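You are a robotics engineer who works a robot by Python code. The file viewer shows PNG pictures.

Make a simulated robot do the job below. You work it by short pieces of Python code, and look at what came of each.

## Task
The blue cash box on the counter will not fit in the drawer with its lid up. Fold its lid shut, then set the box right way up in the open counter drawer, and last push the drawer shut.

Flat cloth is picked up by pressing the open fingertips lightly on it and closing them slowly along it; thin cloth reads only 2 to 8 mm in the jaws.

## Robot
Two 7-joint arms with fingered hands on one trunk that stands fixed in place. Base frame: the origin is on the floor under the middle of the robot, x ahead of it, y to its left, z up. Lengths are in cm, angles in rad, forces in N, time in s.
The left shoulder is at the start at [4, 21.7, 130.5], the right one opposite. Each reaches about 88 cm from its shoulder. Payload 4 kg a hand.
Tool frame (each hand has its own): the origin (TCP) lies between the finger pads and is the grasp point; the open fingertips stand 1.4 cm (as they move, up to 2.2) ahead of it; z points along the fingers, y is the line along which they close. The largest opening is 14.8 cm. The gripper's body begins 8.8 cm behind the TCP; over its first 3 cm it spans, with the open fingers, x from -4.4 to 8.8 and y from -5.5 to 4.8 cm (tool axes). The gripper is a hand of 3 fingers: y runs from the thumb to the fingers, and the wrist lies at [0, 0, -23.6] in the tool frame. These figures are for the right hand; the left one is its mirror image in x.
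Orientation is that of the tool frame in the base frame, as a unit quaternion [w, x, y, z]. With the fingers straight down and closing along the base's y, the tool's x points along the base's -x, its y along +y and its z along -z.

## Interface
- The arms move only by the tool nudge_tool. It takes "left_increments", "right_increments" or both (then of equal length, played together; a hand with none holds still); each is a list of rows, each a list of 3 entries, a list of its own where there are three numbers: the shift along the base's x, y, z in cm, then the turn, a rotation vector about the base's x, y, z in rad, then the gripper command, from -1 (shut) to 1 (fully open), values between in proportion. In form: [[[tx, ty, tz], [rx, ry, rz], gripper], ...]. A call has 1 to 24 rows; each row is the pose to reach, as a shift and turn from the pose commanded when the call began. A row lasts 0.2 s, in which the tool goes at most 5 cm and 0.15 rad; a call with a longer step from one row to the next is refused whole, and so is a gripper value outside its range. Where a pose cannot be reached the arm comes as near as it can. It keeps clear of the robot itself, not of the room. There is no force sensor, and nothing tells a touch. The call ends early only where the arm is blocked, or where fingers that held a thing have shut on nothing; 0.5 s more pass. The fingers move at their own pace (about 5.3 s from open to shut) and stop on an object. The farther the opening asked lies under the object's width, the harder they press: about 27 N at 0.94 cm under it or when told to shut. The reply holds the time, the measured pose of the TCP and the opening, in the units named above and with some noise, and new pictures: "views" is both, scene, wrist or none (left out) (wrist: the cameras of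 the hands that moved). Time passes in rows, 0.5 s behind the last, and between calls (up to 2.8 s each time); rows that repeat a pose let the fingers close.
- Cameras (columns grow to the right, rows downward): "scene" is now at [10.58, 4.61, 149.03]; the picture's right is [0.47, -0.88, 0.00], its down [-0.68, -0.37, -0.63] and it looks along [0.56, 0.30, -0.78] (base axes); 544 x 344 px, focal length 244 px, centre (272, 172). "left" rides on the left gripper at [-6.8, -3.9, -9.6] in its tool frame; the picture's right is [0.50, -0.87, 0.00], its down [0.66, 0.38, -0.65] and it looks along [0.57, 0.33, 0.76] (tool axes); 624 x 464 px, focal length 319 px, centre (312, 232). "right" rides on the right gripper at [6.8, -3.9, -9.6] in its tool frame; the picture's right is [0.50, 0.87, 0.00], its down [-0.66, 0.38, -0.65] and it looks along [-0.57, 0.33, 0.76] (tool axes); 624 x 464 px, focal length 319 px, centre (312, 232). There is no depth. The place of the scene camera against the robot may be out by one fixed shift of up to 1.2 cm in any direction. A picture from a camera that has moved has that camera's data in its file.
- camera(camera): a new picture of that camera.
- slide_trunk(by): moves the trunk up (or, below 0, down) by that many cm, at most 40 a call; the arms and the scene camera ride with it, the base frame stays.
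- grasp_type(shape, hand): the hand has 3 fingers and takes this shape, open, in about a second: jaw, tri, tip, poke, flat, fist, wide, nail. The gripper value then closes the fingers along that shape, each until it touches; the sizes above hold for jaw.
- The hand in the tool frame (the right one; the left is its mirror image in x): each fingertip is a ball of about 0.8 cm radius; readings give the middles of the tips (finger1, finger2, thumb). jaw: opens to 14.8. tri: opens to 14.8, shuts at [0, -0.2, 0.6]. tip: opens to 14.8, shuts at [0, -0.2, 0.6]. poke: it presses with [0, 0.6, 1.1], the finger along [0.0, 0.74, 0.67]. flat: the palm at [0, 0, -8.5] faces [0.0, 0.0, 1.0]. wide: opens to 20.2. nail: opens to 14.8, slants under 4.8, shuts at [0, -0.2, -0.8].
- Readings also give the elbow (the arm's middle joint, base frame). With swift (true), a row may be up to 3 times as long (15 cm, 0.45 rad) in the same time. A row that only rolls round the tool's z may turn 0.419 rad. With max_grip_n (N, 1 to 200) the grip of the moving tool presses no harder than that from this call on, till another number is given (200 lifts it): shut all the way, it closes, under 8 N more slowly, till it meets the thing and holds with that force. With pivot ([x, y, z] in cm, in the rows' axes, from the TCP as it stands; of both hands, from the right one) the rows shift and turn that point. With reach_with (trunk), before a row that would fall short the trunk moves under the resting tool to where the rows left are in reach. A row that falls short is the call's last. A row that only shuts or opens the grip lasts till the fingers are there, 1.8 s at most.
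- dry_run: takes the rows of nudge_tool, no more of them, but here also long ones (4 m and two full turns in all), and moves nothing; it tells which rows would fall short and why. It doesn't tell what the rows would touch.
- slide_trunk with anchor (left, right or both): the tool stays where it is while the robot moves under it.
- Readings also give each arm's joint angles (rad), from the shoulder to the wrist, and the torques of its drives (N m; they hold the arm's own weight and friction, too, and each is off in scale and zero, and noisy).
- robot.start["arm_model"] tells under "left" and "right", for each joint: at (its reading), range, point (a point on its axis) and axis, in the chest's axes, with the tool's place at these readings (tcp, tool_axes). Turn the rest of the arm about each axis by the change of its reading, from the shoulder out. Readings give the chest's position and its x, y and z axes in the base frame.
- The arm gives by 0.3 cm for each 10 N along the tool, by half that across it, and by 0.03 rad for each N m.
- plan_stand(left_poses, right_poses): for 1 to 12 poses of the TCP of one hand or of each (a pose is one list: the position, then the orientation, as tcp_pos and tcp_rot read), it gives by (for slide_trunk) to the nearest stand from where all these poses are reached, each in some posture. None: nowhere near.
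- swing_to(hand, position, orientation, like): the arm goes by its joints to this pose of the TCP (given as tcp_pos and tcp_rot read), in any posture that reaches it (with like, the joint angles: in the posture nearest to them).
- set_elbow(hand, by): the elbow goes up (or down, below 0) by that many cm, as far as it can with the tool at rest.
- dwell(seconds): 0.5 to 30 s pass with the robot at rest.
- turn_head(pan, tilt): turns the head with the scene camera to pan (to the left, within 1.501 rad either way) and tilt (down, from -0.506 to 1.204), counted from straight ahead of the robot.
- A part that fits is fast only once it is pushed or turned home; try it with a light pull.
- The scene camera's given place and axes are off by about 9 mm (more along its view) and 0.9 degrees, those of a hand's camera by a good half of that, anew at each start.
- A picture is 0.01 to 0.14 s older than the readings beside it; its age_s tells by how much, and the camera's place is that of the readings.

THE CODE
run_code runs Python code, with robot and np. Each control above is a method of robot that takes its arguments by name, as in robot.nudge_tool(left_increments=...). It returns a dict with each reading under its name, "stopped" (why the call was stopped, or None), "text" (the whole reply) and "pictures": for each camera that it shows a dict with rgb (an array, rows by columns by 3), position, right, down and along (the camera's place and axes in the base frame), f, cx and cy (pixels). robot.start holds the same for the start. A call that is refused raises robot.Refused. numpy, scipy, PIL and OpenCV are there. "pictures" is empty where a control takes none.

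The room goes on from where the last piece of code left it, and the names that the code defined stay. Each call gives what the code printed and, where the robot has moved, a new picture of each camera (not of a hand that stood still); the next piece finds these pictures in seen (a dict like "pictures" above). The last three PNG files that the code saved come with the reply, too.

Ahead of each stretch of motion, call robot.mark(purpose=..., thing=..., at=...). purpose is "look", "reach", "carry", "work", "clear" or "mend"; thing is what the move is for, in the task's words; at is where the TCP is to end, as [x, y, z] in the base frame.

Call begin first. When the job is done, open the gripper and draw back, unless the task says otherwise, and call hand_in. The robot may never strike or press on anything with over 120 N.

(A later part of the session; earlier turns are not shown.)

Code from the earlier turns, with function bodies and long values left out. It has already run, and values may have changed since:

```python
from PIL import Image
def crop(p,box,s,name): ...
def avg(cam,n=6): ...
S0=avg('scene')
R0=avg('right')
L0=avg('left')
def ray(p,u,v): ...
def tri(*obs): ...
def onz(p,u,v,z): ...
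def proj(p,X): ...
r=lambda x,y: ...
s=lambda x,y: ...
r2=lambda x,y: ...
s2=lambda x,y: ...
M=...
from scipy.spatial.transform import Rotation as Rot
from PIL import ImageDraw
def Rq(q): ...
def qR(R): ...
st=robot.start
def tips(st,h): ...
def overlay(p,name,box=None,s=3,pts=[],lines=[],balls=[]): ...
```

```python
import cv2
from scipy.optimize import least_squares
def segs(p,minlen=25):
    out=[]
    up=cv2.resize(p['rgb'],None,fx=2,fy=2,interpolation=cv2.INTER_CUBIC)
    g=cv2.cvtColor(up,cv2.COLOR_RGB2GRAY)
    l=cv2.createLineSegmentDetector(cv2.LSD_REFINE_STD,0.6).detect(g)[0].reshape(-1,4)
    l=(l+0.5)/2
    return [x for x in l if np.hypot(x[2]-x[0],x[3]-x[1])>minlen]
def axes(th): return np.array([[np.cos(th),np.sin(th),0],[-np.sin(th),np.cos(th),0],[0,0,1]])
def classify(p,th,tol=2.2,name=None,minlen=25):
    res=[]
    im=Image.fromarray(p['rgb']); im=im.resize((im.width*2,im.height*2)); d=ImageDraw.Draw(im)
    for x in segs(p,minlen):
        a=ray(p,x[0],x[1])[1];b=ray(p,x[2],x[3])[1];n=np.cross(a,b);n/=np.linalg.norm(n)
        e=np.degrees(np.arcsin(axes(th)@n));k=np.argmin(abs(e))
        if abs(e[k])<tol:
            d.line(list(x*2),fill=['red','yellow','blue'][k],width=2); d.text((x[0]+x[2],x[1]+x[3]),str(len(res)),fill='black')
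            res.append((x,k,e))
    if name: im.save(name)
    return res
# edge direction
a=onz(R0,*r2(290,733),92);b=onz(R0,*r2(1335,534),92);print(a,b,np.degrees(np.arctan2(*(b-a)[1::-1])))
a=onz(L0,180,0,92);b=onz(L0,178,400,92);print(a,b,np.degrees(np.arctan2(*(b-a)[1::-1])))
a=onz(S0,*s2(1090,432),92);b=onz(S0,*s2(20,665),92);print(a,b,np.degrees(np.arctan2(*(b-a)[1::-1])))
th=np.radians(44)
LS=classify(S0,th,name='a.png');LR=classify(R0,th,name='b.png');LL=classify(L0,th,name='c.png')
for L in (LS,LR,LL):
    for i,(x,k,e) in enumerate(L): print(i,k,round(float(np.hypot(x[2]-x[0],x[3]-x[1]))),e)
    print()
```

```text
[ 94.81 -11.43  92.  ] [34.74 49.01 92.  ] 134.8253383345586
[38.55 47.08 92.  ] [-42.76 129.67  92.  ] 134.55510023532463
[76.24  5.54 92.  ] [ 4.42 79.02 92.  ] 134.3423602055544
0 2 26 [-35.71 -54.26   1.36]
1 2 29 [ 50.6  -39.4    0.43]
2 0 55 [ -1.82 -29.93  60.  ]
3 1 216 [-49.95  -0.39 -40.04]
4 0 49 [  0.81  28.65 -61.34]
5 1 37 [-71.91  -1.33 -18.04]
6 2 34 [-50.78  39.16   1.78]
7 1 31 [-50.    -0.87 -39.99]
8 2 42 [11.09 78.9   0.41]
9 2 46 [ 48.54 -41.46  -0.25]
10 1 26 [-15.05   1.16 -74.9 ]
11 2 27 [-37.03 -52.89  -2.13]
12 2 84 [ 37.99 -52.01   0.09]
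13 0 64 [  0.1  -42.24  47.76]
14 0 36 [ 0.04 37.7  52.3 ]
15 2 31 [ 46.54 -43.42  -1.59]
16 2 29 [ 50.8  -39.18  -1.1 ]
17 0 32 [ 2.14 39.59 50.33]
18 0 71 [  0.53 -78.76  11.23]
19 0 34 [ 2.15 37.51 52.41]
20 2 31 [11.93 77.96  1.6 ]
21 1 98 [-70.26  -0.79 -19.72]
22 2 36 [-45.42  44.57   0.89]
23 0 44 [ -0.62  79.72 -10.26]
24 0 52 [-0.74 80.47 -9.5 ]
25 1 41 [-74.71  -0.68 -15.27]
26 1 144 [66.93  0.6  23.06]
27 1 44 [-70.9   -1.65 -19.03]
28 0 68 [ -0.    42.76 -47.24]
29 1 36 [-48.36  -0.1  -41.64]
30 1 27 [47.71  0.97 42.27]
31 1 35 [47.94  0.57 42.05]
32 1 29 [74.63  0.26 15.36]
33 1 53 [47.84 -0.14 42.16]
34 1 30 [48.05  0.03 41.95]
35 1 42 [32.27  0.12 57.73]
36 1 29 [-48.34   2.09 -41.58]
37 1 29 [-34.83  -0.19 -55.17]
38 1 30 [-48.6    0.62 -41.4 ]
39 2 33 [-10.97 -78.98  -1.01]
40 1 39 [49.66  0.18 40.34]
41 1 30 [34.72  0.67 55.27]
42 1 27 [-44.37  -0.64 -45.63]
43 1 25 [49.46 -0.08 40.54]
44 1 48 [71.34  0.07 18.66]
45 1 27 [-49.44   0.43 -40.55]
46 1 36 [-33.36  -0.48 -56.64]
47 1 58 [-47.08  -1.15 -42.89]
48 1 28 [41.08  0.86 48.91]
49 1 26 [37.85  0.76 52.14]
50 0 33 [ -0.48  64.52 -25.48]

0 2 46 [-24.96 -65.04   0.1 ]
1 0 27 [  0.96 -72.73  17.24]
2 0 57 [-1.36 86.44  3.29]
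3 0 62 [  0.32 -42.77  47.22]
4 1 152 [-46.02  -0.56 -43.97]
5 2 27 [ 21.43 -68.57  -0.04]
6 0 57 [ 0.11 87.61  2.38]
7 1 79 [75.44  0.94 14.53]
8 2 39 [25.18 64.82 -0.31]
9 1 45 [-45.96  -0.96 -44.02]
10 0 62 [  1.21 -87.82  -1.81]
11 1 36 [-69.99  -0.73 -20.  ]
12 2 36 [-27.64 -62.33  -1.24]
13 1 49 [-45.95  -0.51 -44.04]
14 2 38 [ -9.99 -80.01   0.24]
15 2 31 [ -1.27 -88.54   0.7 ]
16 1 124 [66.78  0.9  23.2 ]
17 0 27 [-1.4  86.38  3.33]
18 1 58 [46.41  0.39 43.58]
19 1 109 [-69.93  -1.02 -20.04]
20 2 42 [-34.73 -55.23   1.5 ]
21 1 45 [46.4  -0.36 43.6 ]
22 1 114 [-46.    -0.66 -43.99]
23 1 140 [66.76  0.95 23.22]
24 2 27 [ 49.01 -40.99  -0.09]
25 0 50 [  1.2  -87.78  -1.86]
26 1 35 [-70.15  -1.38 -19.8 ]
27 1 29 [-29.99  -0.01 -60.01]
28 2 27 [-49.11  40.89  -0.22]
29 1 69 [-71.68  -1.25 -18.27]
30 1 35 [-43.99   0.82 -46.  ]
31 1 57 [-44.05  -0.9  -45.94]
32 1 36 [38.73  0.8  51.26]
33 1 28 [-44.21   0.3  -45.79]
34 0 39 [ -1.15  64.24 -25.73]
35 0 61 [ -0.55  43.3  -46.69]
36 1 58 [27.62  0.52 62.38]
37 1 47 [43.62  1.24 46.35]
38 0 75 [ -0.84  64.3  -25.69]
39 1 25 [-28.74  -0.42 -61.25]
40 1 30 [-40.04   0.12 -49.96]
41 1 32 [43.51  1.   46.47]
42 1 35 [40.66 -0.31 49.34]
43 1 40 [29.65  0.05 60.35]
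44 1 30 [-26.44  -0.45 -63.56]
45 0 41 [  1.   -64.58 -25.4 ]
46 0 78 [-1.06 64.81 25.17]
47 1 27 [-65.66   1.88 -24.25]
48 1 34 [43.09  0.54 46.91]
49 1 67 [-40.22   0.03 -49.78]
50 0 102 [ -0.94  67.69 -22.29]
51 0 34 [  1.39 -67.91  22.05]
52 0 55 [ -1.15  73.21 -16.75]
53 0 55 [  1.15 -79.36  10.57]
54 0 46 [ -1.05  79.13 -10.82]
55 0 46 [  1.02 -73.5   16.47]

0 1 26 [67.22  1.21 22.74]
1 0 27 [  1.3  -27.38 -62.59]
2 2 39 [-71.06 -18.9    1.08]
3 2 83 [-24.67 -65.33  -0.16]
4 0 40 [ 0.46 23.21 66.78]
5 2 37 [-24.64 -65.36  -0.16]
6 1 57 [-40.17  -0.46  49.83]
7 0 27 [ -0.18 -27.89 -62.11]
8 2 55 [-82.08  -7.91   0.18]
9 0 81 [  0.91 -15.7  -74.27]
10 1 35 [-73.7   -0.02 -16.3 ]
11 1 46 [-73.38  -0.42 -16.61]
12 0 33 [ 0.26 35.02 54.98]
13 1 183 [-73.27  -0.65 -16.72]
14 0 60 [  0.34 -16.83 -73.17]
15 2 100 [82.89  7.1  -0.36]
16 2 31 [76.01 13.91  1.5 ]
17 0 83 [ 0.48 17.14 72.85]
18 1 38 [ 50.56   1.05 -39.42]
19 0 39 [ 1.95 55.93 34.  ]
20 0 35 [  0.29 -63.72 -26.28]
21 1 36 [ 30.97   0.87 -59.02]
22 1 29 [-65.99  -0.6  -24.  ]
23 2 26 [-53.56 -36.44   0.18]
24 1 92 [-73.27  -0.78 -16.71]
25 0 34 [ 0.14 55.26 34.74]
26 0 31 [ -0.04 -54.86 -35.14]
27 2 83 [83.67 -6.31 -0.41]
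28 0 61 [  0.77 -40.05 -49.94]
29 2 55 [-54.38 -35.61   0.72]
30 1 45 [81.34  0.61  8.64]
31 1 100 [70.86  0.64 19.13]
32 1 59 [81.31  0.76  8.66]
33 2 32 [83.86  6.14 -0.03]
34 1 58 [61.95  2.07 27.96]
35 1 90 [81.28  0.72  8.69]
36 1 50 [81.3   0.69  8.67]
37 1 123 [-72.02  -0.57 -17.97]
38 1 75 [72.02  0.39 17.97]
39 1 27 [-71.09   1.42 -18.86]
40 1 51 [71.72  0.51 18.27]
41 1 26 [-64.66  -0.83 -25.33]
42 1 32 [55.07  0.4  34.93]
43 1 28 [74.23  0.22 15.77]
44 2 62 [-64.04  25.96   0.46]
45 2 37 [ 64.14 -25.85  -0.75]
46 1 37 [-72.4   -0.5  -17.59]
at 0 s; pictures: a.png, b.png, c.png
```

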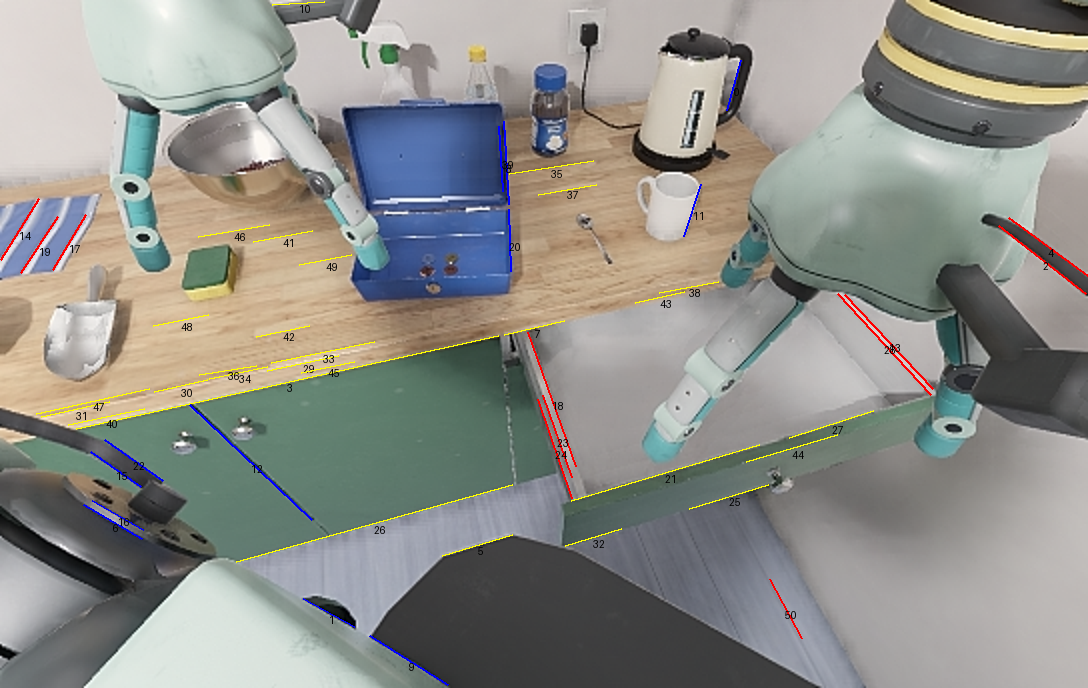

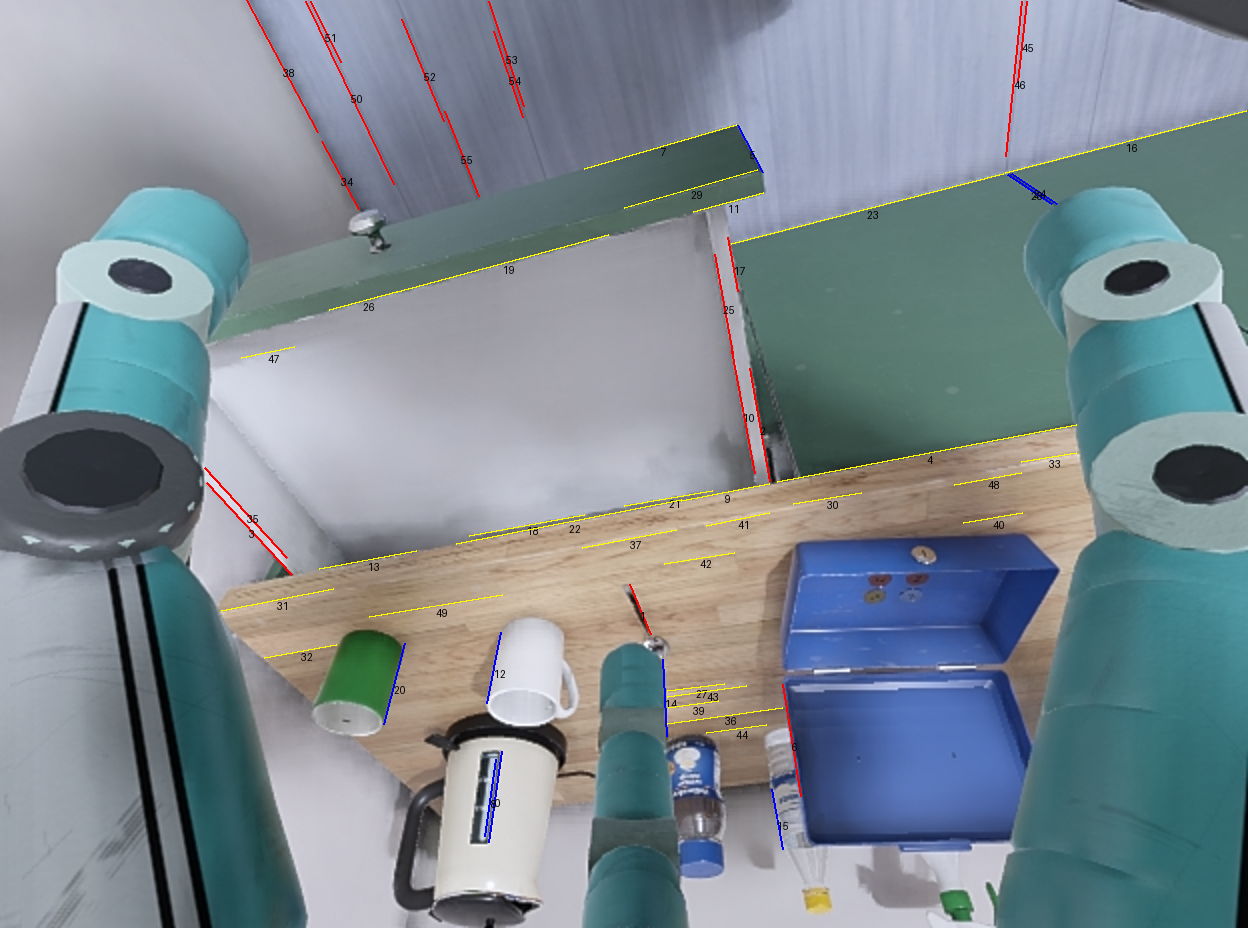

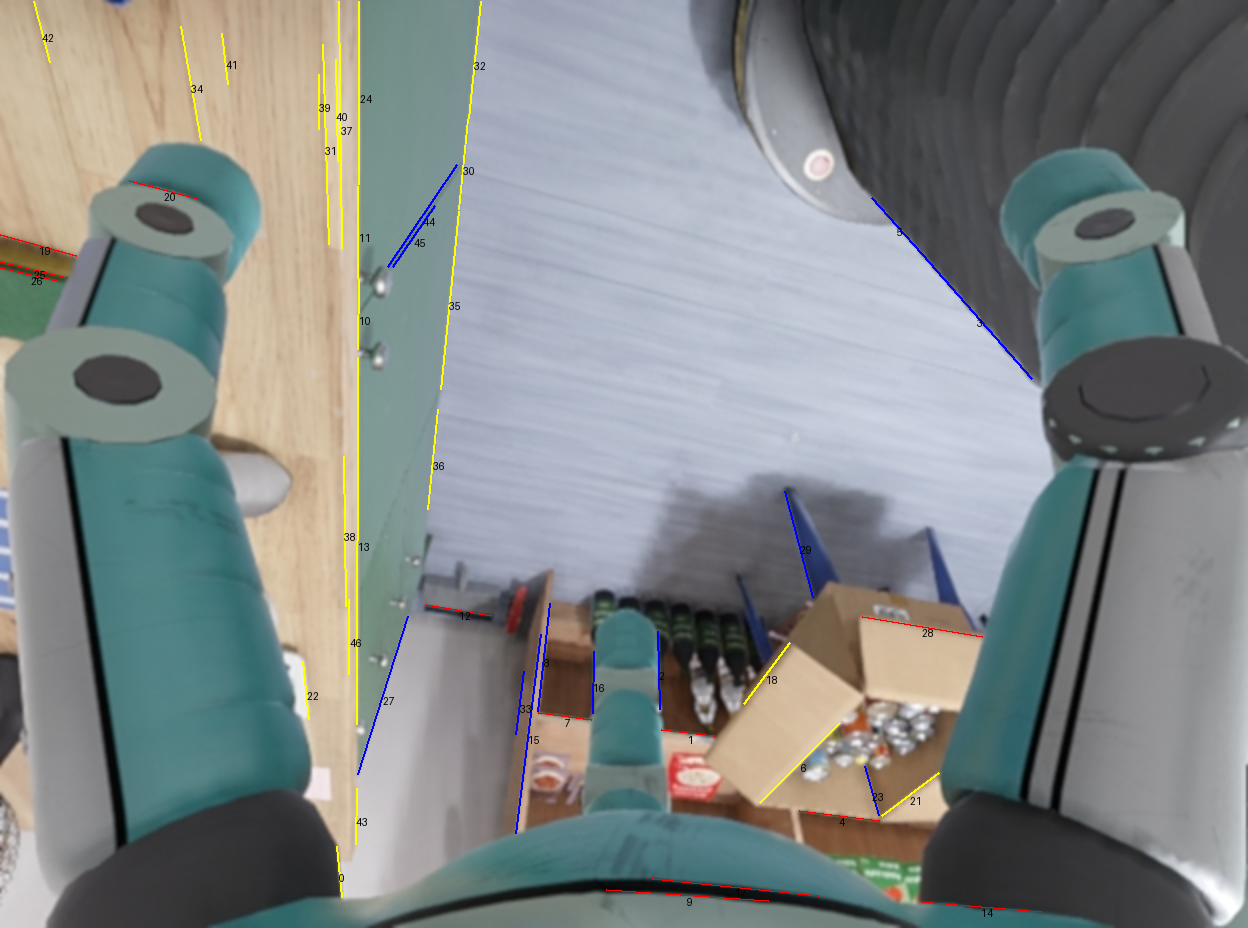

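```python
def corr(p,c):
    B=np.stack([p['right'],p['down'],p['along']],1)
    u,_,vt=np.linalg.svd(B);B=u@vt
    B2=B@Rot.from_rotvec(c[3:6]).as_matrix()
    q=dict(p);q['position']=np.array(p['position'])+B@c[:3];q['right'],q['down'],q['along']=B2.T
    return q
views={'S0':(S0,0),'R0':(R0,1),'L0':(L0,2)}
obs={k:[('S0',a),('R0',b)] for k,(a,b) in M.items()}
obs['knob1']=[('S0',s2(364,647)),('L0',(572/3,425/3))]
obs['knob2']=[('S0',s2(275,668)),('L0',(569/3,534/3))]
obs['doorgap']=[('S0',s2(496,804)),('R0',r2(1260,216)),('L0',(694/3,243/3))]
known=[('S0',s2(229,386),tips(st,'left')[1],2),('S0',s2(558,382),tips(st,'left')[2],2),
 ('S0',s2(995,666),tips(st,'right')[0],2),('S0',s2(1103,413),tips(st,'right')[1],2),('S0',s2(1405,656),tips(st,'right')[2],2),
 ('R0',(176/2,243/2),tips(st,'right')[0],6),('R0',(1096/2,245/2),tips(st,'right')[1],6),('R0',(633/2,675/2),tips(st,'right')[2],6)]
print([proj(R0,t) for t in tips(st,'right')],[proj(L0,t) for t in tips(st,'left')])
def near(p,uv,ts): return min(ts,key=lambda t:np.linalg.norm(proj(p,t)-uv))
known=known[:5]
for uv in [(176,243),(1096,245),(633,675)]:
    uv=np.array(uv)/2;known.append(('R0',uv,near(R0,uv,tips(st,'right')),6))
for uv in [(188,200),(1075,205),(625,640)]:
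    uv=np.array(uv)/2;known.append(('L0',uv,near(L0,uv,tips(st,'left')),6))
dirl=[('S0',LS[i]) for i in [13,28,18,23,24,21,44,25,32,50,35,33]]+[('R0',LR[i]) for i in [38,34,50,52,55,53,54,45,46,7,19,29,25,10,35,3,5,49,36]]+[('L0',LL[i]) for i in [27,15,8,33,31,37,38]]
shared={'edge':(1,[('S0',LS[3][0]),('S0',LS[43][0]),('R0',LR[4][0]),('R0',LR[22][0]),('R0',LR[13][0]),('L0',LL[13][0]),('L0',LL[24][0])],[59,90]),
 'doorbot':(1,[('S0',LS[26][0]),('R0',LR[23][0]),('R0',LR[16][0]),('L0',LL[32][0]),('L0',LL[35][0]),('L0',LL[36][0])],[62,20]),
 'gap':(2,[('S0',LS[12][0]),('R0',LR[24][0]),('R0',LR[28][0]),('L0',LL[44][0]),('L0',LL[45][0])],[62,35])}
samez=[['botL','botR'],['topL','topR','backR','hingeL','hingeR'],['tabL','tabR'],['dotL','dotR'],['coinG','coinS'],['knob1','knob2'],['frontTL_out','frontTL_in']]
def BA(C0=None):
    names=list(obs);sn=list(shared)
    C0=np.zeros((3,6)) if C0 is None else C0
    X0=[tri(*[(corr(views[v][0],C0[views[v][1]]),*uv) for v,uv in obs[k]])[0] for k in names]
    x0=np.concatenate([C0.ravel(),[np.radians(45)],np.ravel([shared[k][2] for k in sn]),np.ravel(X0)])
    def f(x):
        C=x[:18].reshape(3,6);A=axes(x[18]);SL=x[19:19+2*len(sn)].reshape(-1,2);X=dict(zip(names,x[19+2*len(sn):].reshape(-1,3)))
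        V={k:corr(p,C[i]) for k,(p,i) in views.items()}
        res=list(C[0,:3]/np.array([.7,.7,1]))+list(C[0,3:]/.01)+list(C[1:,:3].ravel()/.35)+list(C[1:,3:].ravel()/.006)
        for k in names:
            for v,uv in obs[k]: res+=list((proj(V[v],X[k])-uv)/0.6)
        for v,uv,Xk,sg in known: res+=list((proj(V[v],Xk)-uv)/sg)
        for v,(l,k,e) in dirl:
            a=ray(V[v],l[0],l[1])[1];b=ray(V[v],l[2],l[3])[1]
            res.append(np.cross(a,b)@A[k]*V[v]['f']/0.4)
        for k,ab in zip(sn,SL):
            ax=shared[k][0];o=[i for i in range(3) if i!=ax];P0=ab[0]*A[o[0]]+ab[1]*A[o[1]]
            for v,l in shared[k][1]:
                n=np.cross(P0-V[v]['position'],A[ax]);n/=np.linalg.norm(n)
                for uv in (l[:2],l[2:]): res.append(n@ray(V[v],*uv)[1]*V[v]['f']/0.7)
        for g in samez:
            z=np.array([X[k][2] for k in g]);res+=list((z-z.mean())/0.15)
        return np.array(res)
    sol=least_squares(f,x0,loss='soft_l1',x_scale='jac')
    x=sol.x;cov=np.linalg.inv(sol.jac.T@sol.jac);sd=np.sqrt(np.diag(cov))
    C=x[:18].reshape(3,6)
    print('cost',sol.cost,len(sol.fun));print(C[:,:3],np.degrees(C[:,3:]));print('th',np.degrees(x[18]))
    print(dict(zip(sn,x[19:19+2*len(sn)].reshape(-1,2))))
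    X=dict(zip(names,x[19+2*len(sn):].reshape(-1,3)))
    for k,q in zip(names,sd[19+2*len(sn):].reshape(-1,3)): print(k,X[k],axes(x[18])@X[k],'sd',q)
    return C,x[18],X
C,th,X=BA()
```

```text
[array([535.95, 109.17]), array([312.48, 328.03]), array([ 89.41, 108.61])] [array([ 86.07, 114.42]), array([309.46, 329.02]), array([533.71, 112.33])]
cost 20.42921368145251 237
[[-0.81 -0.88  0.72]
 [-0.08 -0.39  0.13]
 [-0.17  0.49 -0.1 ]] [[-0.65  0.11 -0.41]
 [ 0.18 -0.06 -0.07]
 [ 0.4  -0.04 -0.39]]
th 45.01999661787233
{'edge': array([62.37, 87.72]), 'doorbot': array([66.11, 17.69]), 'gap': array([66.47, 37.88])}
lock [50.63 46.48 94.81] [68.67 -2.96 94.81] sd [0.56 0.76 0.88]
botL [44.8  55.67 92.65] [71.05  7.67 92.65] sd [0.45 0.82 0.86]
botR [57.25 36.77 92.62] [ 66.48 -14.51  92.62] sd [0.62 0.56 0.86]
topL [44.35 56.56 97.14] [71.36  8.61 97.14] sd [0.42 0.76 0.75]
topR [57.14 36.06 97.15] [ 65.9  -14.93  97.15] sd [0.58 0.5  0.75]
backR [70.59 44.9  97.17] [ 81.66 -18.2   97.17] sd [0.77 0.61 0.75]
hingeL [60.69 61.26 97.15] [86.23  0.37 97.15] sd [0.64 0.82 0.75]
hingeR [68.16 49.62 97.19] [ 83.28 -13.14  97.19] sd [0.74 0.68 0.75]
lidR [ 74.15  47.   113.57] [ 85.66 -19.23 113.57] sd [1.04 0.87 0.62]
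tabL [ 66.87  60.72 113.8 ] [ 90.22  -4.38 113.8 ] sd [0.78 0.91 0.57]
tabR [ 70.55  55.2  113.75] [ 88.91 -10.88 113.75] sd [0.84 0.84 0.57]
dotL [ 65.57  61.93 104.85] [ 90.16  -2.6  104.85] sd [0.79 0.97 0.72]
dotR [ 71.06  53.49 104.91] [ 88.06 -12.45 104.91] sd [0.89 0.85 0.72]
coinG [59.81 49.94 92.43] [77.6  -7.01 92.43] sd [0.68 0.77 0.89]
coinS [57.77 53.35 92.43] [78.57 -3.15 92.43] sd [0.65 0.82 0.89]
yellowcap [ 90.78  62.73 111.98] [108.54 -19.88 111.98] sd [1.45 1.24 0.73]
bluecap [ 98.67  51.82 107.4 ] [106.4  -33.16 107.4 ] sd [2.21 1.47 1.01]
spoonend [73.23 26.18 91.22] [ 70.28 -33.29  91.22] sd [1.25 0.62 1.22]
knob [ 53.38 -11.69  79.61] [ 29.47 -46.02  79.61] sd [1.21 0.52 2.26]
frontTL_out [31.49 13.44 87.47] [ 31.77 -12.77  87.47] sd [0.24 0.26 0.94]
frontTL_in [32.65 14.4  87.51] [ 33.27 -12.91  87.51] sd [0.25 0.26 0.94]
frontBL [31.54 13.36 74.22] [ 31.75 -12.87  74.22] sd [0.26 0.28 1.32]
mugtop [ 86.7   20.71 100.47] [ 75.93 -46.69 100.47] sd [1.7  0.56 1.07]
knob1 [21.89 68.28 75.89] [63.78 32.78 75.89] sd [0.27 0.6  0.83]
knob2 [15.55 74.62 75.87] [63.78 41.75 75.87] sd [0.33 0.68 0.83]
doorgap [20.2  73.59 17.22] [66.33 37.73 17.22] sd [0.4  1.04 2.23]
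at 0 s; pictures: none, as the robot has not moved
```

```python
from scipy.spatial.transform import Slerp
Z=np.array([0,0,1.])
cmd={h:[np.array(st[h+'_tcp_pos']),Rq(st[h+'_tcp_rot']),1.0] for h in ('left','right')}
def rows(h,path):
    p0,R0_,_=cmd[h]
    return [[[float(a) for a in p-p0],[float(a) for a in Rot.from_matrix(R@R0_.T).as_rotvec()],float(g)] for p,R,g in path]
def show(o,h=None):
    print('stopped',o['stopped'],'clock',o['clock'],'chest',o['chest position'])
    for h in ([h] if h else ['left','right']):
        for k in ['tcp_pos','tcp_rot','gripper_width','fingertips','joint angles','joint torques','elbow']: print(h,k,o[h+'_'+k])
def go(h,path,**kw):
    global last
    o=robot.nudge_tool(**{h+'_increments':rows(h,path)},**kw)
    cmd[h]=[np.array(path[-1][0]),path[-1][1],path[-1][2]]
    if o['stopped']:
        print(o['text']); cmd[h][0]=np.array(o[h+'_tcp_pos']);cmd[h][1]=Rq(o[h+'_tcp_rot'])
    last=o;show(o,h);print('cmd',cmd[h][0]);return o
def ease(t): return 0.35*t+0.65*(3*t*t-2*t**3)
def bez(ps,t):
    ps=[np.array(p,float) for p in ps]
    while len(ps)>1: ps=[a+(b-a)*t for a,b in zip(ps[:-1],ps[1:])]
    return ps[0]
def seg(A,B,n,via=[]):
    sl=Slerp([0,1],Rot.from_matrix([A[1],B[1]]))
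    return [(bez([A[0]]+via+[B[0]],t),sl(min(t,1)).as_matrix(),A[2]+(B[2]-A[2])*min(t,1)) for t in [ease((i+1)/n) for i in range(n)]]
def steps(h,path):
    q=[cmd[h]]+list(path)
    return max(np.linalg.norm(a[0]-b[0]) for a,b in zip(q,q[1:])),max(Rot.from_matrix(a[1]@b[1].T).magnitude() for a,b in zip(q,q[1:]))
H=np.array([64.4,55.4,97.2]);yaw=np.radians(32);n=np.array([np.cos(yaw),np.sin(yaw),0])
def Rtilt(al,n):
    al=np.radians(al);z=n*np.sin(al)-Z*np.cos(al);y=n*np.cos(al)+Z*np.sin(al);return np.stack([np.cross(y,z),y,z],1)
uw=lambda u,w:H-u*n+w*Z
pre=(uw(1,20),Rtilt(36,n),1)
path=seg(cmd['left'],pre,14,via=[uw(12,29)])
print(steps('left',path))
test=path+[(uw(-6.1,16),Rtilt(36,n),1),(uw(-6.1,12.1),Rtilt(36,n),1),(uw(0,13),Rtilt(36,n),1),(uw(8,12),Rtilt(38,n),1),(uw(14,7),Rtilt(42,n),1),(uw(16,1.5),Rtilt(45,n),1)]
print(robot.dry_run(left_increments=rows('left',test))['text'])
```

```text
(np.float64(4.263939001447107), 0.11087493285084518)
left hand would fall short: row 16, 20 (row 16: joint 1, 2 at its end (1 is at the shoulder); short by 1.2 cm and 0.0 rad; another posture of the arm reaches the last pose; with reach_with the robot looks for a place from which the rows are in reach)
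left fingertips at the last pose, as now bent (base frame): [[57.3, 42.5, 101.3], [49.8, 54.5, 101.3], [46.2, 43.9, 92.6]]
at 0 s; pictures: scene
```

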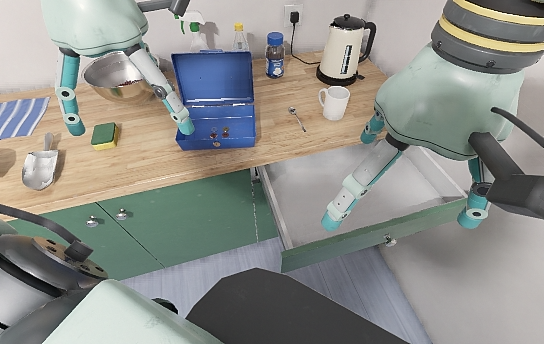

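```python
AM=st['arm_model']
def fk(h,q,chest=None,full=False):
    m=AM[h];cp=np.array(st['chest position'] if chest is None else chest);CA=np.array(st['chest axes']).T
    R=np.eye(3);t=np.zeros(3);pts=[]
    for i in range(7):
        a=np.array(m['axis'][i]);a=a/np.linalg.norm(a);p=np.array(m['point'][i])
        pts.append(cp+CA@(R@p+t))
        Ri=Rot.from_rotvec(a*(q[i]-m['at'][i])).as_matrix()
        t=t+R@(p-Ri@p);R=R@Ri
    P_=cp+CA@(R@np.array(m['tcp'])+t);RR=CA@R@np.array(m['tool_axes']).T
    return (P_,RR,pts) if full else (P_,RR)
print(fk('left',st['left_joint angles']))
def ik(h,p,R,q0,chest=None,w=0.02):
    rg=np.array(AM[h]['range']);q0=np.clip(q0,rg[:,0]+1e-3,rg[:,1]-1e-3)
    def f(q):
        P_,RR=fk(h,q,chest);return np.concatenate([P_-p,30*Rot.from_matrix(RR@R.T).as_rotvec(),w*(q-q0)])
    s_=least_squares(f,q0,bounds=(rg[:,0],rg[:,1]),max_nfev=60)
    return s_.x,np.linalg.norm(s_.fun[:6])
rng=np.random.default_rng(0)
def sols(h,p,R,N=25,chest=None):
    rg=np.array(AM[h]['range']);out=[]
    for i in range(N):
        q,e=ik(h,p,R,rng.uniform(rg[:,0],rg[:,1]),chest)
        if e<0.1: out.append(q)
    out.sort(key=lambda q:q[0])
    for q in out: print(q,'elbow',fk(h,q,chest,True)[2][3],'margin %.2f'%min((q-rg[:,0]).min(),(rg[:,1]-q).min()))
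    return out
o=sols('left',pre[0],pre[1],40)
```

```text
(array([ 27.13,  35.73, 128.07]), array([[-1., -0.,  0.],
       [-0.,  1.,  0.],
       [-0.,  0., -1.]]))
[-1.15  2.13  1.06  1.32  1.67 -1.26  1.3 ] elbow [ 24.17  51.3  137.87] margin 0.00
[-1.15  2.13  1.06  1.32  1.67 -1.26  1.3 ] elbow [ 24.17  51.3  137.87] margin 0.00
[-0.96  2.22  0.67  1.32 -1.92  1.04 -2.44] elbow [ 24.57  49.59 142.17] margin 0.20
[-0.89  2.28  0.5   1.32  1.84 -0.92  1.23] elbow [ 25.    48.36 144.11] margin 0.26
[-0.83  2.37  0.31  1.32  1.94 -0.78  1.17] elbow [ 25.78  46.41 146.38] margin 0.19
[-0.8   2.53  0.03  1.32 -1.22  0.55 -2.43] elbow [ 27.49  42.64 149.13] margin 0.04
[-0.8   2.57 -0.03  1.32 -1.1   0.5  -2.48] elbow [ 27.99  41.6  149.62] margin 0.00
[ 1.05  0.67 -0.12  1.32  1.12 -2.2   1.12] elbow [ 30.47  43.97 118.59] margin 0.66
[ 1.07  0.42  0.27  1.32  0.74 -2.27  0.83] elbow [ 34.33  37.17 117.09] margin 0.59
[1.19 0.18 0.65 1.32 1.92 2.12 2.1 ] elbow [ 37.86  30.13 119.44] margin 0.59
[ 1.24  0.95 -0.77  1.32  1.4  -1.87  1.28] elbow [ 26.31  50.19 125.16] margin 0.99
[ 1.33  0.99 -0.95  1.32  1.44 -1.79  1.29] elbow [ 25.7   50.93 126.92] margin 1.08
[ 1.57  1.05 -1.38  1.32 -2.55  1.59 -2.78] elbow [ 24.69  51.85 131.11] margin 0.23
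[ 1.59  1.05 -1.4   1.32  1.54 -1.58  1.31] elbow [ 24.65  51.87 131.32] margin 1.17
[ 1.76  1.05 -1.69  1.32 -2.38  1.45 -2.66] elbow [ 24.3   51.91 134.09] margin 0.34
[ 1.86  1.04 -1.85  1.32 -2.3   1.37 -2.61] elbow [ 24.19  51.75 135.64] margin 0.39
[ 2.01  0.02  2.11  1.32 -1.46 -0.83 -0.62] elbow [ 37.68  24.87 144.46] margin 0.42
[ 2.01  1.01 -2.11  1.32  1.67 -1.25  1.3 ] elbow [ 24.18  51.22 138.18] margin 0.46
[2.04 0.04 2.17 1.32 1.2  0.77 2.12] elbow [ 37.16  25.59 145.47] margin 0.39
[2.06 0.06 2.21 1.32 1.16 0.73 2.14] elbow [ 36.84  26.06 146.04] margin 0.35
[2.16 0.15 2.42 1.32 0.93 0.54 2.3 ] elbow [ 34.98  28.92 148.57] margin 0.15
[ 2.22  0.22  2.55  1.32 -2.24 -0.44 -0.42] elbow [ 33.65  31.12 149.75] margin 0.02
[ 2.22  0.89 -2.57  1.32  1.81 -0.98  1.25] elbow [ 24.79  48.95 143.24] margin 0.00
[2.22 0.23 2.57 1.32 0.64 0.42 2.54] elbow [ 33.45  31.45 149.88] margin 0.00
at 0 s; pictures: none, as the robot has not moved
```

```python
Rz=lambda d:Rot.from_euler('z',d,degrees=True).as_matrix()
Rdown=lambda yawdeg:Rz(yawdeg-90)@np.diag([-1.,1,-1])
def Rl(al,yw=92):
    ax=np.cross(n,Z)   # tilts the fingers forward along n
    return Rot.from_rotvec(ax*np.radians(al)).as_matrix()@Rdown(yw)
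print(Rl(36))
q0=np.array(st['left_joint angles'])
for guess in ([1.57,1.05,-1.38,1.32,-2.55,1.59,-1.7],[1.8,1.05,-1.75,1.32,-2.35,1.4,-1.6],[1.24,.95,-.77,1.32,1.4,-1.87,2.3]):
    qa,e=ik('left',uw(1,21),Rl(36),np.array(guess));print('target',qa,e)
    for t in np.linspace(0,1,9):
        P_,RR,pts=fk('left',q0+(qa-q0)*t,full=True);print('  ',P_,RR[:,2],pts[3])
    q=qa
    for p,R in [(uw(-2.5,10.5),Rl(36)),(uw(8,12),Rl(38)),(uw(19,0),Rl(42)),(uw(8,10),Rdown(122)),(uw(8,0),Rdown(122)),(np.array([55,13,105]),Rdown(135)),(np.array([55,13,80]),Rdown(135))]:
        q,e=ik('left',p,R,q);print('    ->',p,q,round(e,2),fk('left',q,full=True)[2][3])
test=[(uw(1,21),Rl(36),1),(uw(-2.5,10.5),Rl(36),1),(uw(3,12),Rl(36),1),(uw(10,10),Rl(38),1),(uw(16,5),Rl(40),1),(uw(19,0),Rl(42),1)]
print(robot.dry_run(left_increments=rows('left',test))['text'])
```

```text
[[-0.86 -0.12  0.5 ]
 [ 0.05  0.95  0.31]
 [-0.51  0.29 -0.81]]
target [ 1.6   1.05 -1.38  1.32 -2.55  1.61 -1.74] 1.6008845115595108e-06
   [ 27.13  35.73 128.07] [ 0.  0. -1.] [  4.32  51.9  151.15]
   [ 30.94  41.2  127.64] [ 0.17 -0.07 -0.98] [  2.11  54.67 146.24]
   [ 34.43  46.47 125.82] [ 0.29 -0.11 -0.95] [  1.71  56.67 141.  ]
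   [ 38.15  50.68 122.79] [ 0.37 -0.12 -0.92] [  3.13  57.85 136.04]
   [ 42.46  53.39 119.25] [ 0.42 -0.1  -0.9 ] [  6.16  58.19 131.97]
   [ 47.41  54.64 116.15] [ 0.44 -0.06 -0.9 ] [ 10.4   57.7  129.27]
   [ 52.8   54.88 114.4 ] [ 0.45  0.02 -0.89] [ 15.31  56.41 128.27]
   [ 58.31  54.77 114.85] [ 0.47  0.15 -0.87] [ 20.3   54.41 129.09]
   [ 63.55  54.87 118.2 ] [ 0.5   0.31 -0.81] [ 24.76  51.78 131.64]
    -> [ 66.52  56.72 107.7 ] [ 1.38  0.97 -1.34  1.11 -2.5   1.31 -1.68] 0.0 [ 26.84  50.02 126.68]
    -> [ 57.62  51.16 109.2 ] [ 1.36  1.2  -1.38  1.73 -2.69  1.52 -1.38] 0.0 [ 19.69  54.63 127.74]
    -> [48.29 45.33 97.2 ] [ 1.93  1.09 -2.57  2.04 -2.86  1.19 -0.45] 2.81 [ 22.06  53.25 134.49]
    -> [ 57.62  51.16 107.2 ] [ 1.76  0.84 -2.05  0.84 -1.77  1.7  -1.58] 0.0 [ 30.2   46.95 134.17]
    -> [57.62 51.16 97.2 ] [ 1.54  0.8  -1.98  0.76 -1.7   1.5  -1.53] 0.0 [ 31.22  46.04 128.37]
    -> [ 55  13 105] [ 1.69  0.44 -1.83  1.48 -1.94  1.64 -0.26] 0.0 [ 38.07  34.63 133.71]
    -> [55 13 80] [ 1.22  0.3  -1.87  1.09 -2.05  1.26 -0.26] 0.0 [ 37.23  29.6  117.33]
target [ 1.82  1.05 -1.76  1.32 -2.35  1.44 -1.62] 1.171978918161654e-06
   [ 27.13  35.73 128.07] [ 0.  0. -1.] [  4.32  51.9  151.15]
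   [ 30.66  41.19 127.2 ] [ 0.16 -0.09 -0.98] [  1.72  54.73 146.07]
   [ 34.05  46.18 124.73] [ 0.28 -0.15 -0.95] [  1.22  56.75 140.6 ]
   [ 37.89  49.8  121.02] [ 0.35 -0.18 -0.92] [  2.81  57.91 135.56]
   [ 42.47  51.74 117.  ] [ 0.39 -0.18 -0.9 ] [  6.17  58.2  131.68]
   [ 47.68  52.35 113.76] [ 0.41 -0.13 -0.9 ] [ 10.72  57.64 129.52]
   [ 53.19  52.48 112.29] [ 0.42 -0.04 -0.91] [ 15.75  56.32 129.4 ]
   [ 58.64  53.1  113.48] [ 0.45  0.11 -0.89] [ 20.5   54.33 131.35]
   [ 63.55  54.87 118.2 ] [ 0.5   0.31 -0.81] [ 24.27  51.78 135.15]
    -> [ 66.52  56.72 107.7 ] [ 1.57  0.97 -1.71  1.11 -2.29  1.16 -1.55] 0.0 [ 27.03  50.11 130.06]
    -> [ 57.62  51.16 109.2 ] [ 1.63  1.2  -1.74  1.73 -2.59  1.4  -1.25] 0.0 [ 19.89  54.64 130.93]
    -> [48.29 45.33 97.2 ] [ 1.93  1.09 -2.57  2.04 -2.86  1.19 -0.45] 2.81 [ 22.06  53.25 134.49]
    -> [ 57.62  51.16 107.2 ] [ 1.76  0.84 -2.05  0.84 -1.77  1.7  -1.58] 0.0 [ 30.2   46.95 134.17]
    -> [57.62 51.16 97.2 ] [ 1.54  0.8  -1.98  0.76 -1.7   1.5  -1.53] 0.0 [ 31.22  46.04 128.37]
    -> [ 55  13 105] [ 1.69  0.44 -1.83  1.48 -1.94  1.64 -0.26] 0.0 [ 38.07  34.63 133.71]
    -> [55 13 80] [ 1.22  0.3  -1.87  1.09 -2.05  1.26 -0.26] 0.0 [ 37.23  29.6  117.33]
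target [ 1.26  0.95 -0.77  1.32  1.41 -1.9   2.33] 1.431599185317969e-06
   [ 27.13  35.73 128.07] [ 0.  0. -1.] [  4.32  51.9  151.15]
   [ 34.08  30.59 132.07] [ 0.29 -0.49 -0.82] [  2.8   54.77 146.1 ]
   [ 41.37  30.43 141.58] [ 0.58 -0.74 -0.34] [  2.79  56.79 140.76]
   [ 47.63  38.13 150.95] [ 0.78 -0.6   0.18] [  4.33  57.93 135.59]
   [ 52.94  50.84 153.63] [ 0.88 -0.19  0.44] [  7.27  58.13 131.06]
   [ 57.93  61.85 147.46] [0.92 0.24 0.31] [ 11.36  57.41 127.55]
   [ 62.15  65.77 135.88] [ 0.89  0.46 -0.08] [ 16.24  55.79 125.38]
   [ 64.21  62.16 124.73] [ 0.75  0.43 -0.51] [ 21.46  53.32 124.71]
   [ 63.55  54.87 118.2 ] [ 0.5   0.31 -0.81] [ 26.56  50.07 125.57]
    -> [ 66.52  56.72 107.7 ] [ 1.13  0.88 -0.8   1.11  1.21 -1.53  2.13] 0.0 [ 27.31  48.48 121.69]
    -> [ 57.62  51.16 109.2 ] [ 0.99  1.13 -0.85  1.73  1.32 -1.73  2.6 ] 0.0 [ 19.85  53.67 122.43]
    -> [48.29 45.33 97.2 ] [ 0.55  1.2  -0.88  2.1   0.9  -1.63  3.  ] 0.0 [ 13.67  54.79 118.24]
    -> [ 57.62  51.16 107.2 ] [ 1.31  0.8  -0.87  0.84  1.92 -2.28  2.88] 0.0 [ 30.62  46.27 125.45]
    -> [57.62 51.16 97.2 ] [ 1.15  0.76 -0.87  0.76  1.73 -1.98  2.66] 0.0 [ 30.3   45.25 120.91]
    -> [ 55  13 105] [ 1.99  0.24 -2.57  1.31  2.81 -1.07  3.  ] 6.37 [ 37.78  28.68 142.7 ]
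    -> [55 13 80] [ 1.41  0.1  -2.57  0.87  2.59 -0.87  3.  ] 3.41 [ 39.57  23.57 122.07]
left hand would fall short: row 6 (row 6: joint 5 at its end (1 is at the shoulder); short by 4.8 cm and 0.035 rad; another posture of the arm reaches the last pose; with reach_with the robot looks for a place from which the rows are in reach)
left fingertips at the last pose, as now bent (base frame): [[53.7, 48.6, 102.4], [42.2, 49.8, 94.2], [49.7, 37.7, 94.2]]
at 0 s; pictures: scene
```

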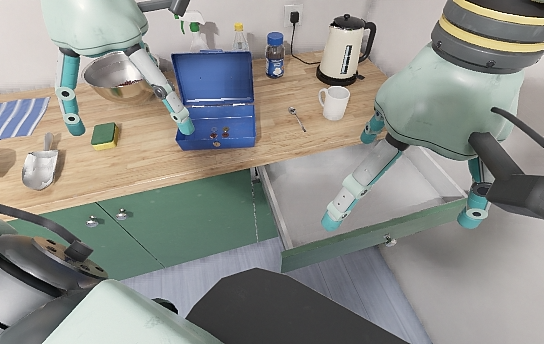

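```python
def toUW(p): d=np.array(p)-H; return np.array([-d@n,d@np.cross(Z,n),d[2]])
pre=(uw(3,20),Rl(25),1)
qa,e=ik('left',pre[0],pre[1],np.array([1.6,1.0,-1.4,1.3,-2.4,1.7,-1.7]));print(qa,e)
mn=99
for t in np.linspace(0,1,11):
    P_,RR=fk('left',q0+(qa-q0)*t);T=[toUW(P_+RR@np.array(x)) for x in st['left_fingertips']];print(P_,*T)
    mn=min(mn,min(np.hypot(x[0]+4.7,x[2]-16.9) for x in T))
print(mn)
def swing(h,p,R,like):
    global last
    o=robot.swing_to(hand=h,position=[float(a) for a in p],orientation=qR(R),like=[float(a) for a in like])
    cmd[h][0]=np.array(p);cmd[h][1]=R
    if o['stopped']: print(o['text']);cmd[h][0]=np.array(o[h+'_tcp_pos']);cmd[h][1]=Rq(o[h+'_tcp_rot'])
    last=o;show(o,h);print('cmd',p);return o
if mn>4.5:
    robot.mark(purpose='reach',thing='lid of the blue cash box',at=[float(a) for a in pre[0]])
    swing('left',pre[0],pre[1],qa)
```

```text
[ 1.67  1.   -1.46  1.19 -2.42  1.74 -1.89] 8.99974014187354e-06
[ 27.13  35.73 128.07] [33.84  2.8  30.31] [45.81 10.33 30.25] [46.37 -3.92 30.26]
[ 30.01  40.08 127.93] [29.09  5.73 30.61] [41.69 11.92 28.91] [40.89 -2.18 30.88]
[ 32.64  44.37 126.73] [24.65  8.64 29.64] [37.62 13.54 26.82] [35.8  -0.15 30.38]
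[ 35.34  48.08 124.52] [20.49 10.85 27.52] [33.64 14.71 24.01] [31.12  1.49 28.74]
[ 38.36  50.82 121.61] [16.54 11.86 24.63] [29.75 15.07 20.76] [26.86  2.21 26.18]
[ 41.83  52.48 118.49] [12.74 11.51 21.57] [25.94 14.52 17.49] [22.98  1.78 23.16]
[ 45.7   53.16 115.69] [ 9.08  9.93 18.95] [22.16 13.2  14.7 ] [19.47  0.31 20.17]
[ 49.83  53.21 113.73] [ 5.51  7.5  17.33] [18.36 11.41 12.88] [16.22 -1.84 17.71]
[ 54.03  53.07 113.06] [ 2.03  4.73 17.2 ] [14.45  9.57 12.49] [13.1  -4.14 16.2 ]
[ 58.11  53.17 114.08] [-1.4   2.1  18.95] [10.43  8.05 13.97] [ 9.89 -6.05 16.06]
[ 61.86  53.81 117.2 ] [-4.66  0.02 22.93] [ 6.4   7.12 17.73] [ 6.46 -7.14 17.72]
3.884414525795493
at 0 s; pictures: none, as the robot has not moved
```

```python
pre=(uw(3.5,22),Rl(25),1)
qa,e=ik('left',pre[0],pre[1],np.array([1.6,1.0,-1.4,1.3,-2.4,1.7,-1.7]));print(qa,e)
robot.mark(purpose='reach',thing='lid of the blue cash box',at=[float(a) for a in pre[0]])
swing('left',pre[0],pre[1],qa)
```

```text
[ 1.72  1.   -1.48  1.2  -2.43  1.79 -1.91] 9.868351542942588e-06
stopped None clock 4.8 chest [0.6, 0.11, 130.09]
left tcp_pos [61.33, 53.48, 119.18]
left tcp_rot [0.185, -0.016, 0.976, 0.109]
left gripper_width 14.8
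left fingertips [[-7.08, 4.11, 0.58], [7.06, 4.15, 0.62], [-0.02, -8.23, 0.6]]
left joint angles [1.74, 1.016, -1.487, 1.234, -2.429, 1.806, -1.906]
left joint torques [16.4, -2.64, 5.1, -0.25, -0.18, -0.19, -0.03]
left elbow [25.55, 51.16, 134.39]
cmd [ 61.43  53.55 119.2 ]
at 5 s; pictures: scene, left
```

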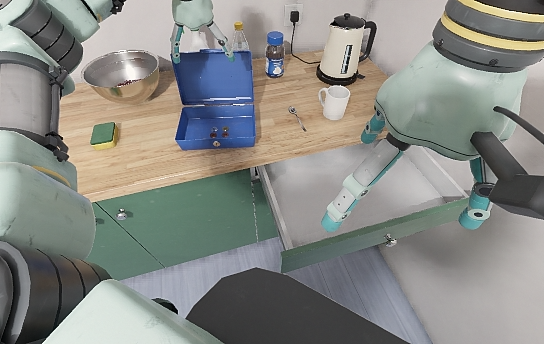

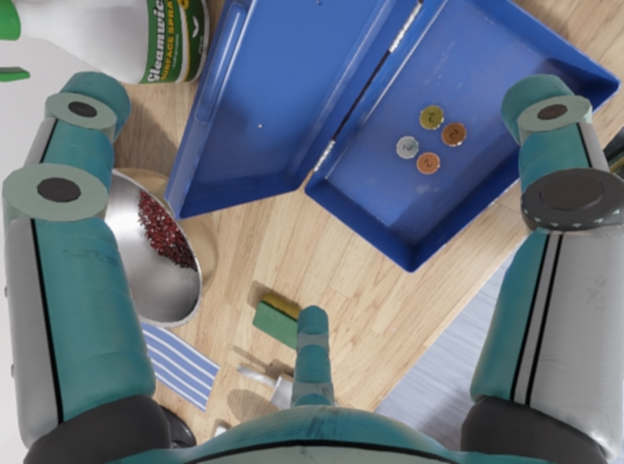

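```python
S1=avg('scene');L1=avg('left');R1=avg('right');st1=last
overlay(corr(L1,C[2]),'a.png',box=(150,0,400,290),s=4,pts=list(X.values()))
overlay(corr(L1,C[2]),'b.png',box=(374,0,624,290),s=4,pts=list(X.values()))
overlay(corr(S1,C[0]),'c.png',box=(150,0,280,160),s=8,balls=[(t,.8) for t in tips(last,'left')])
```

```text
at 5 s; pictures: a.png, b.png, c.png
```

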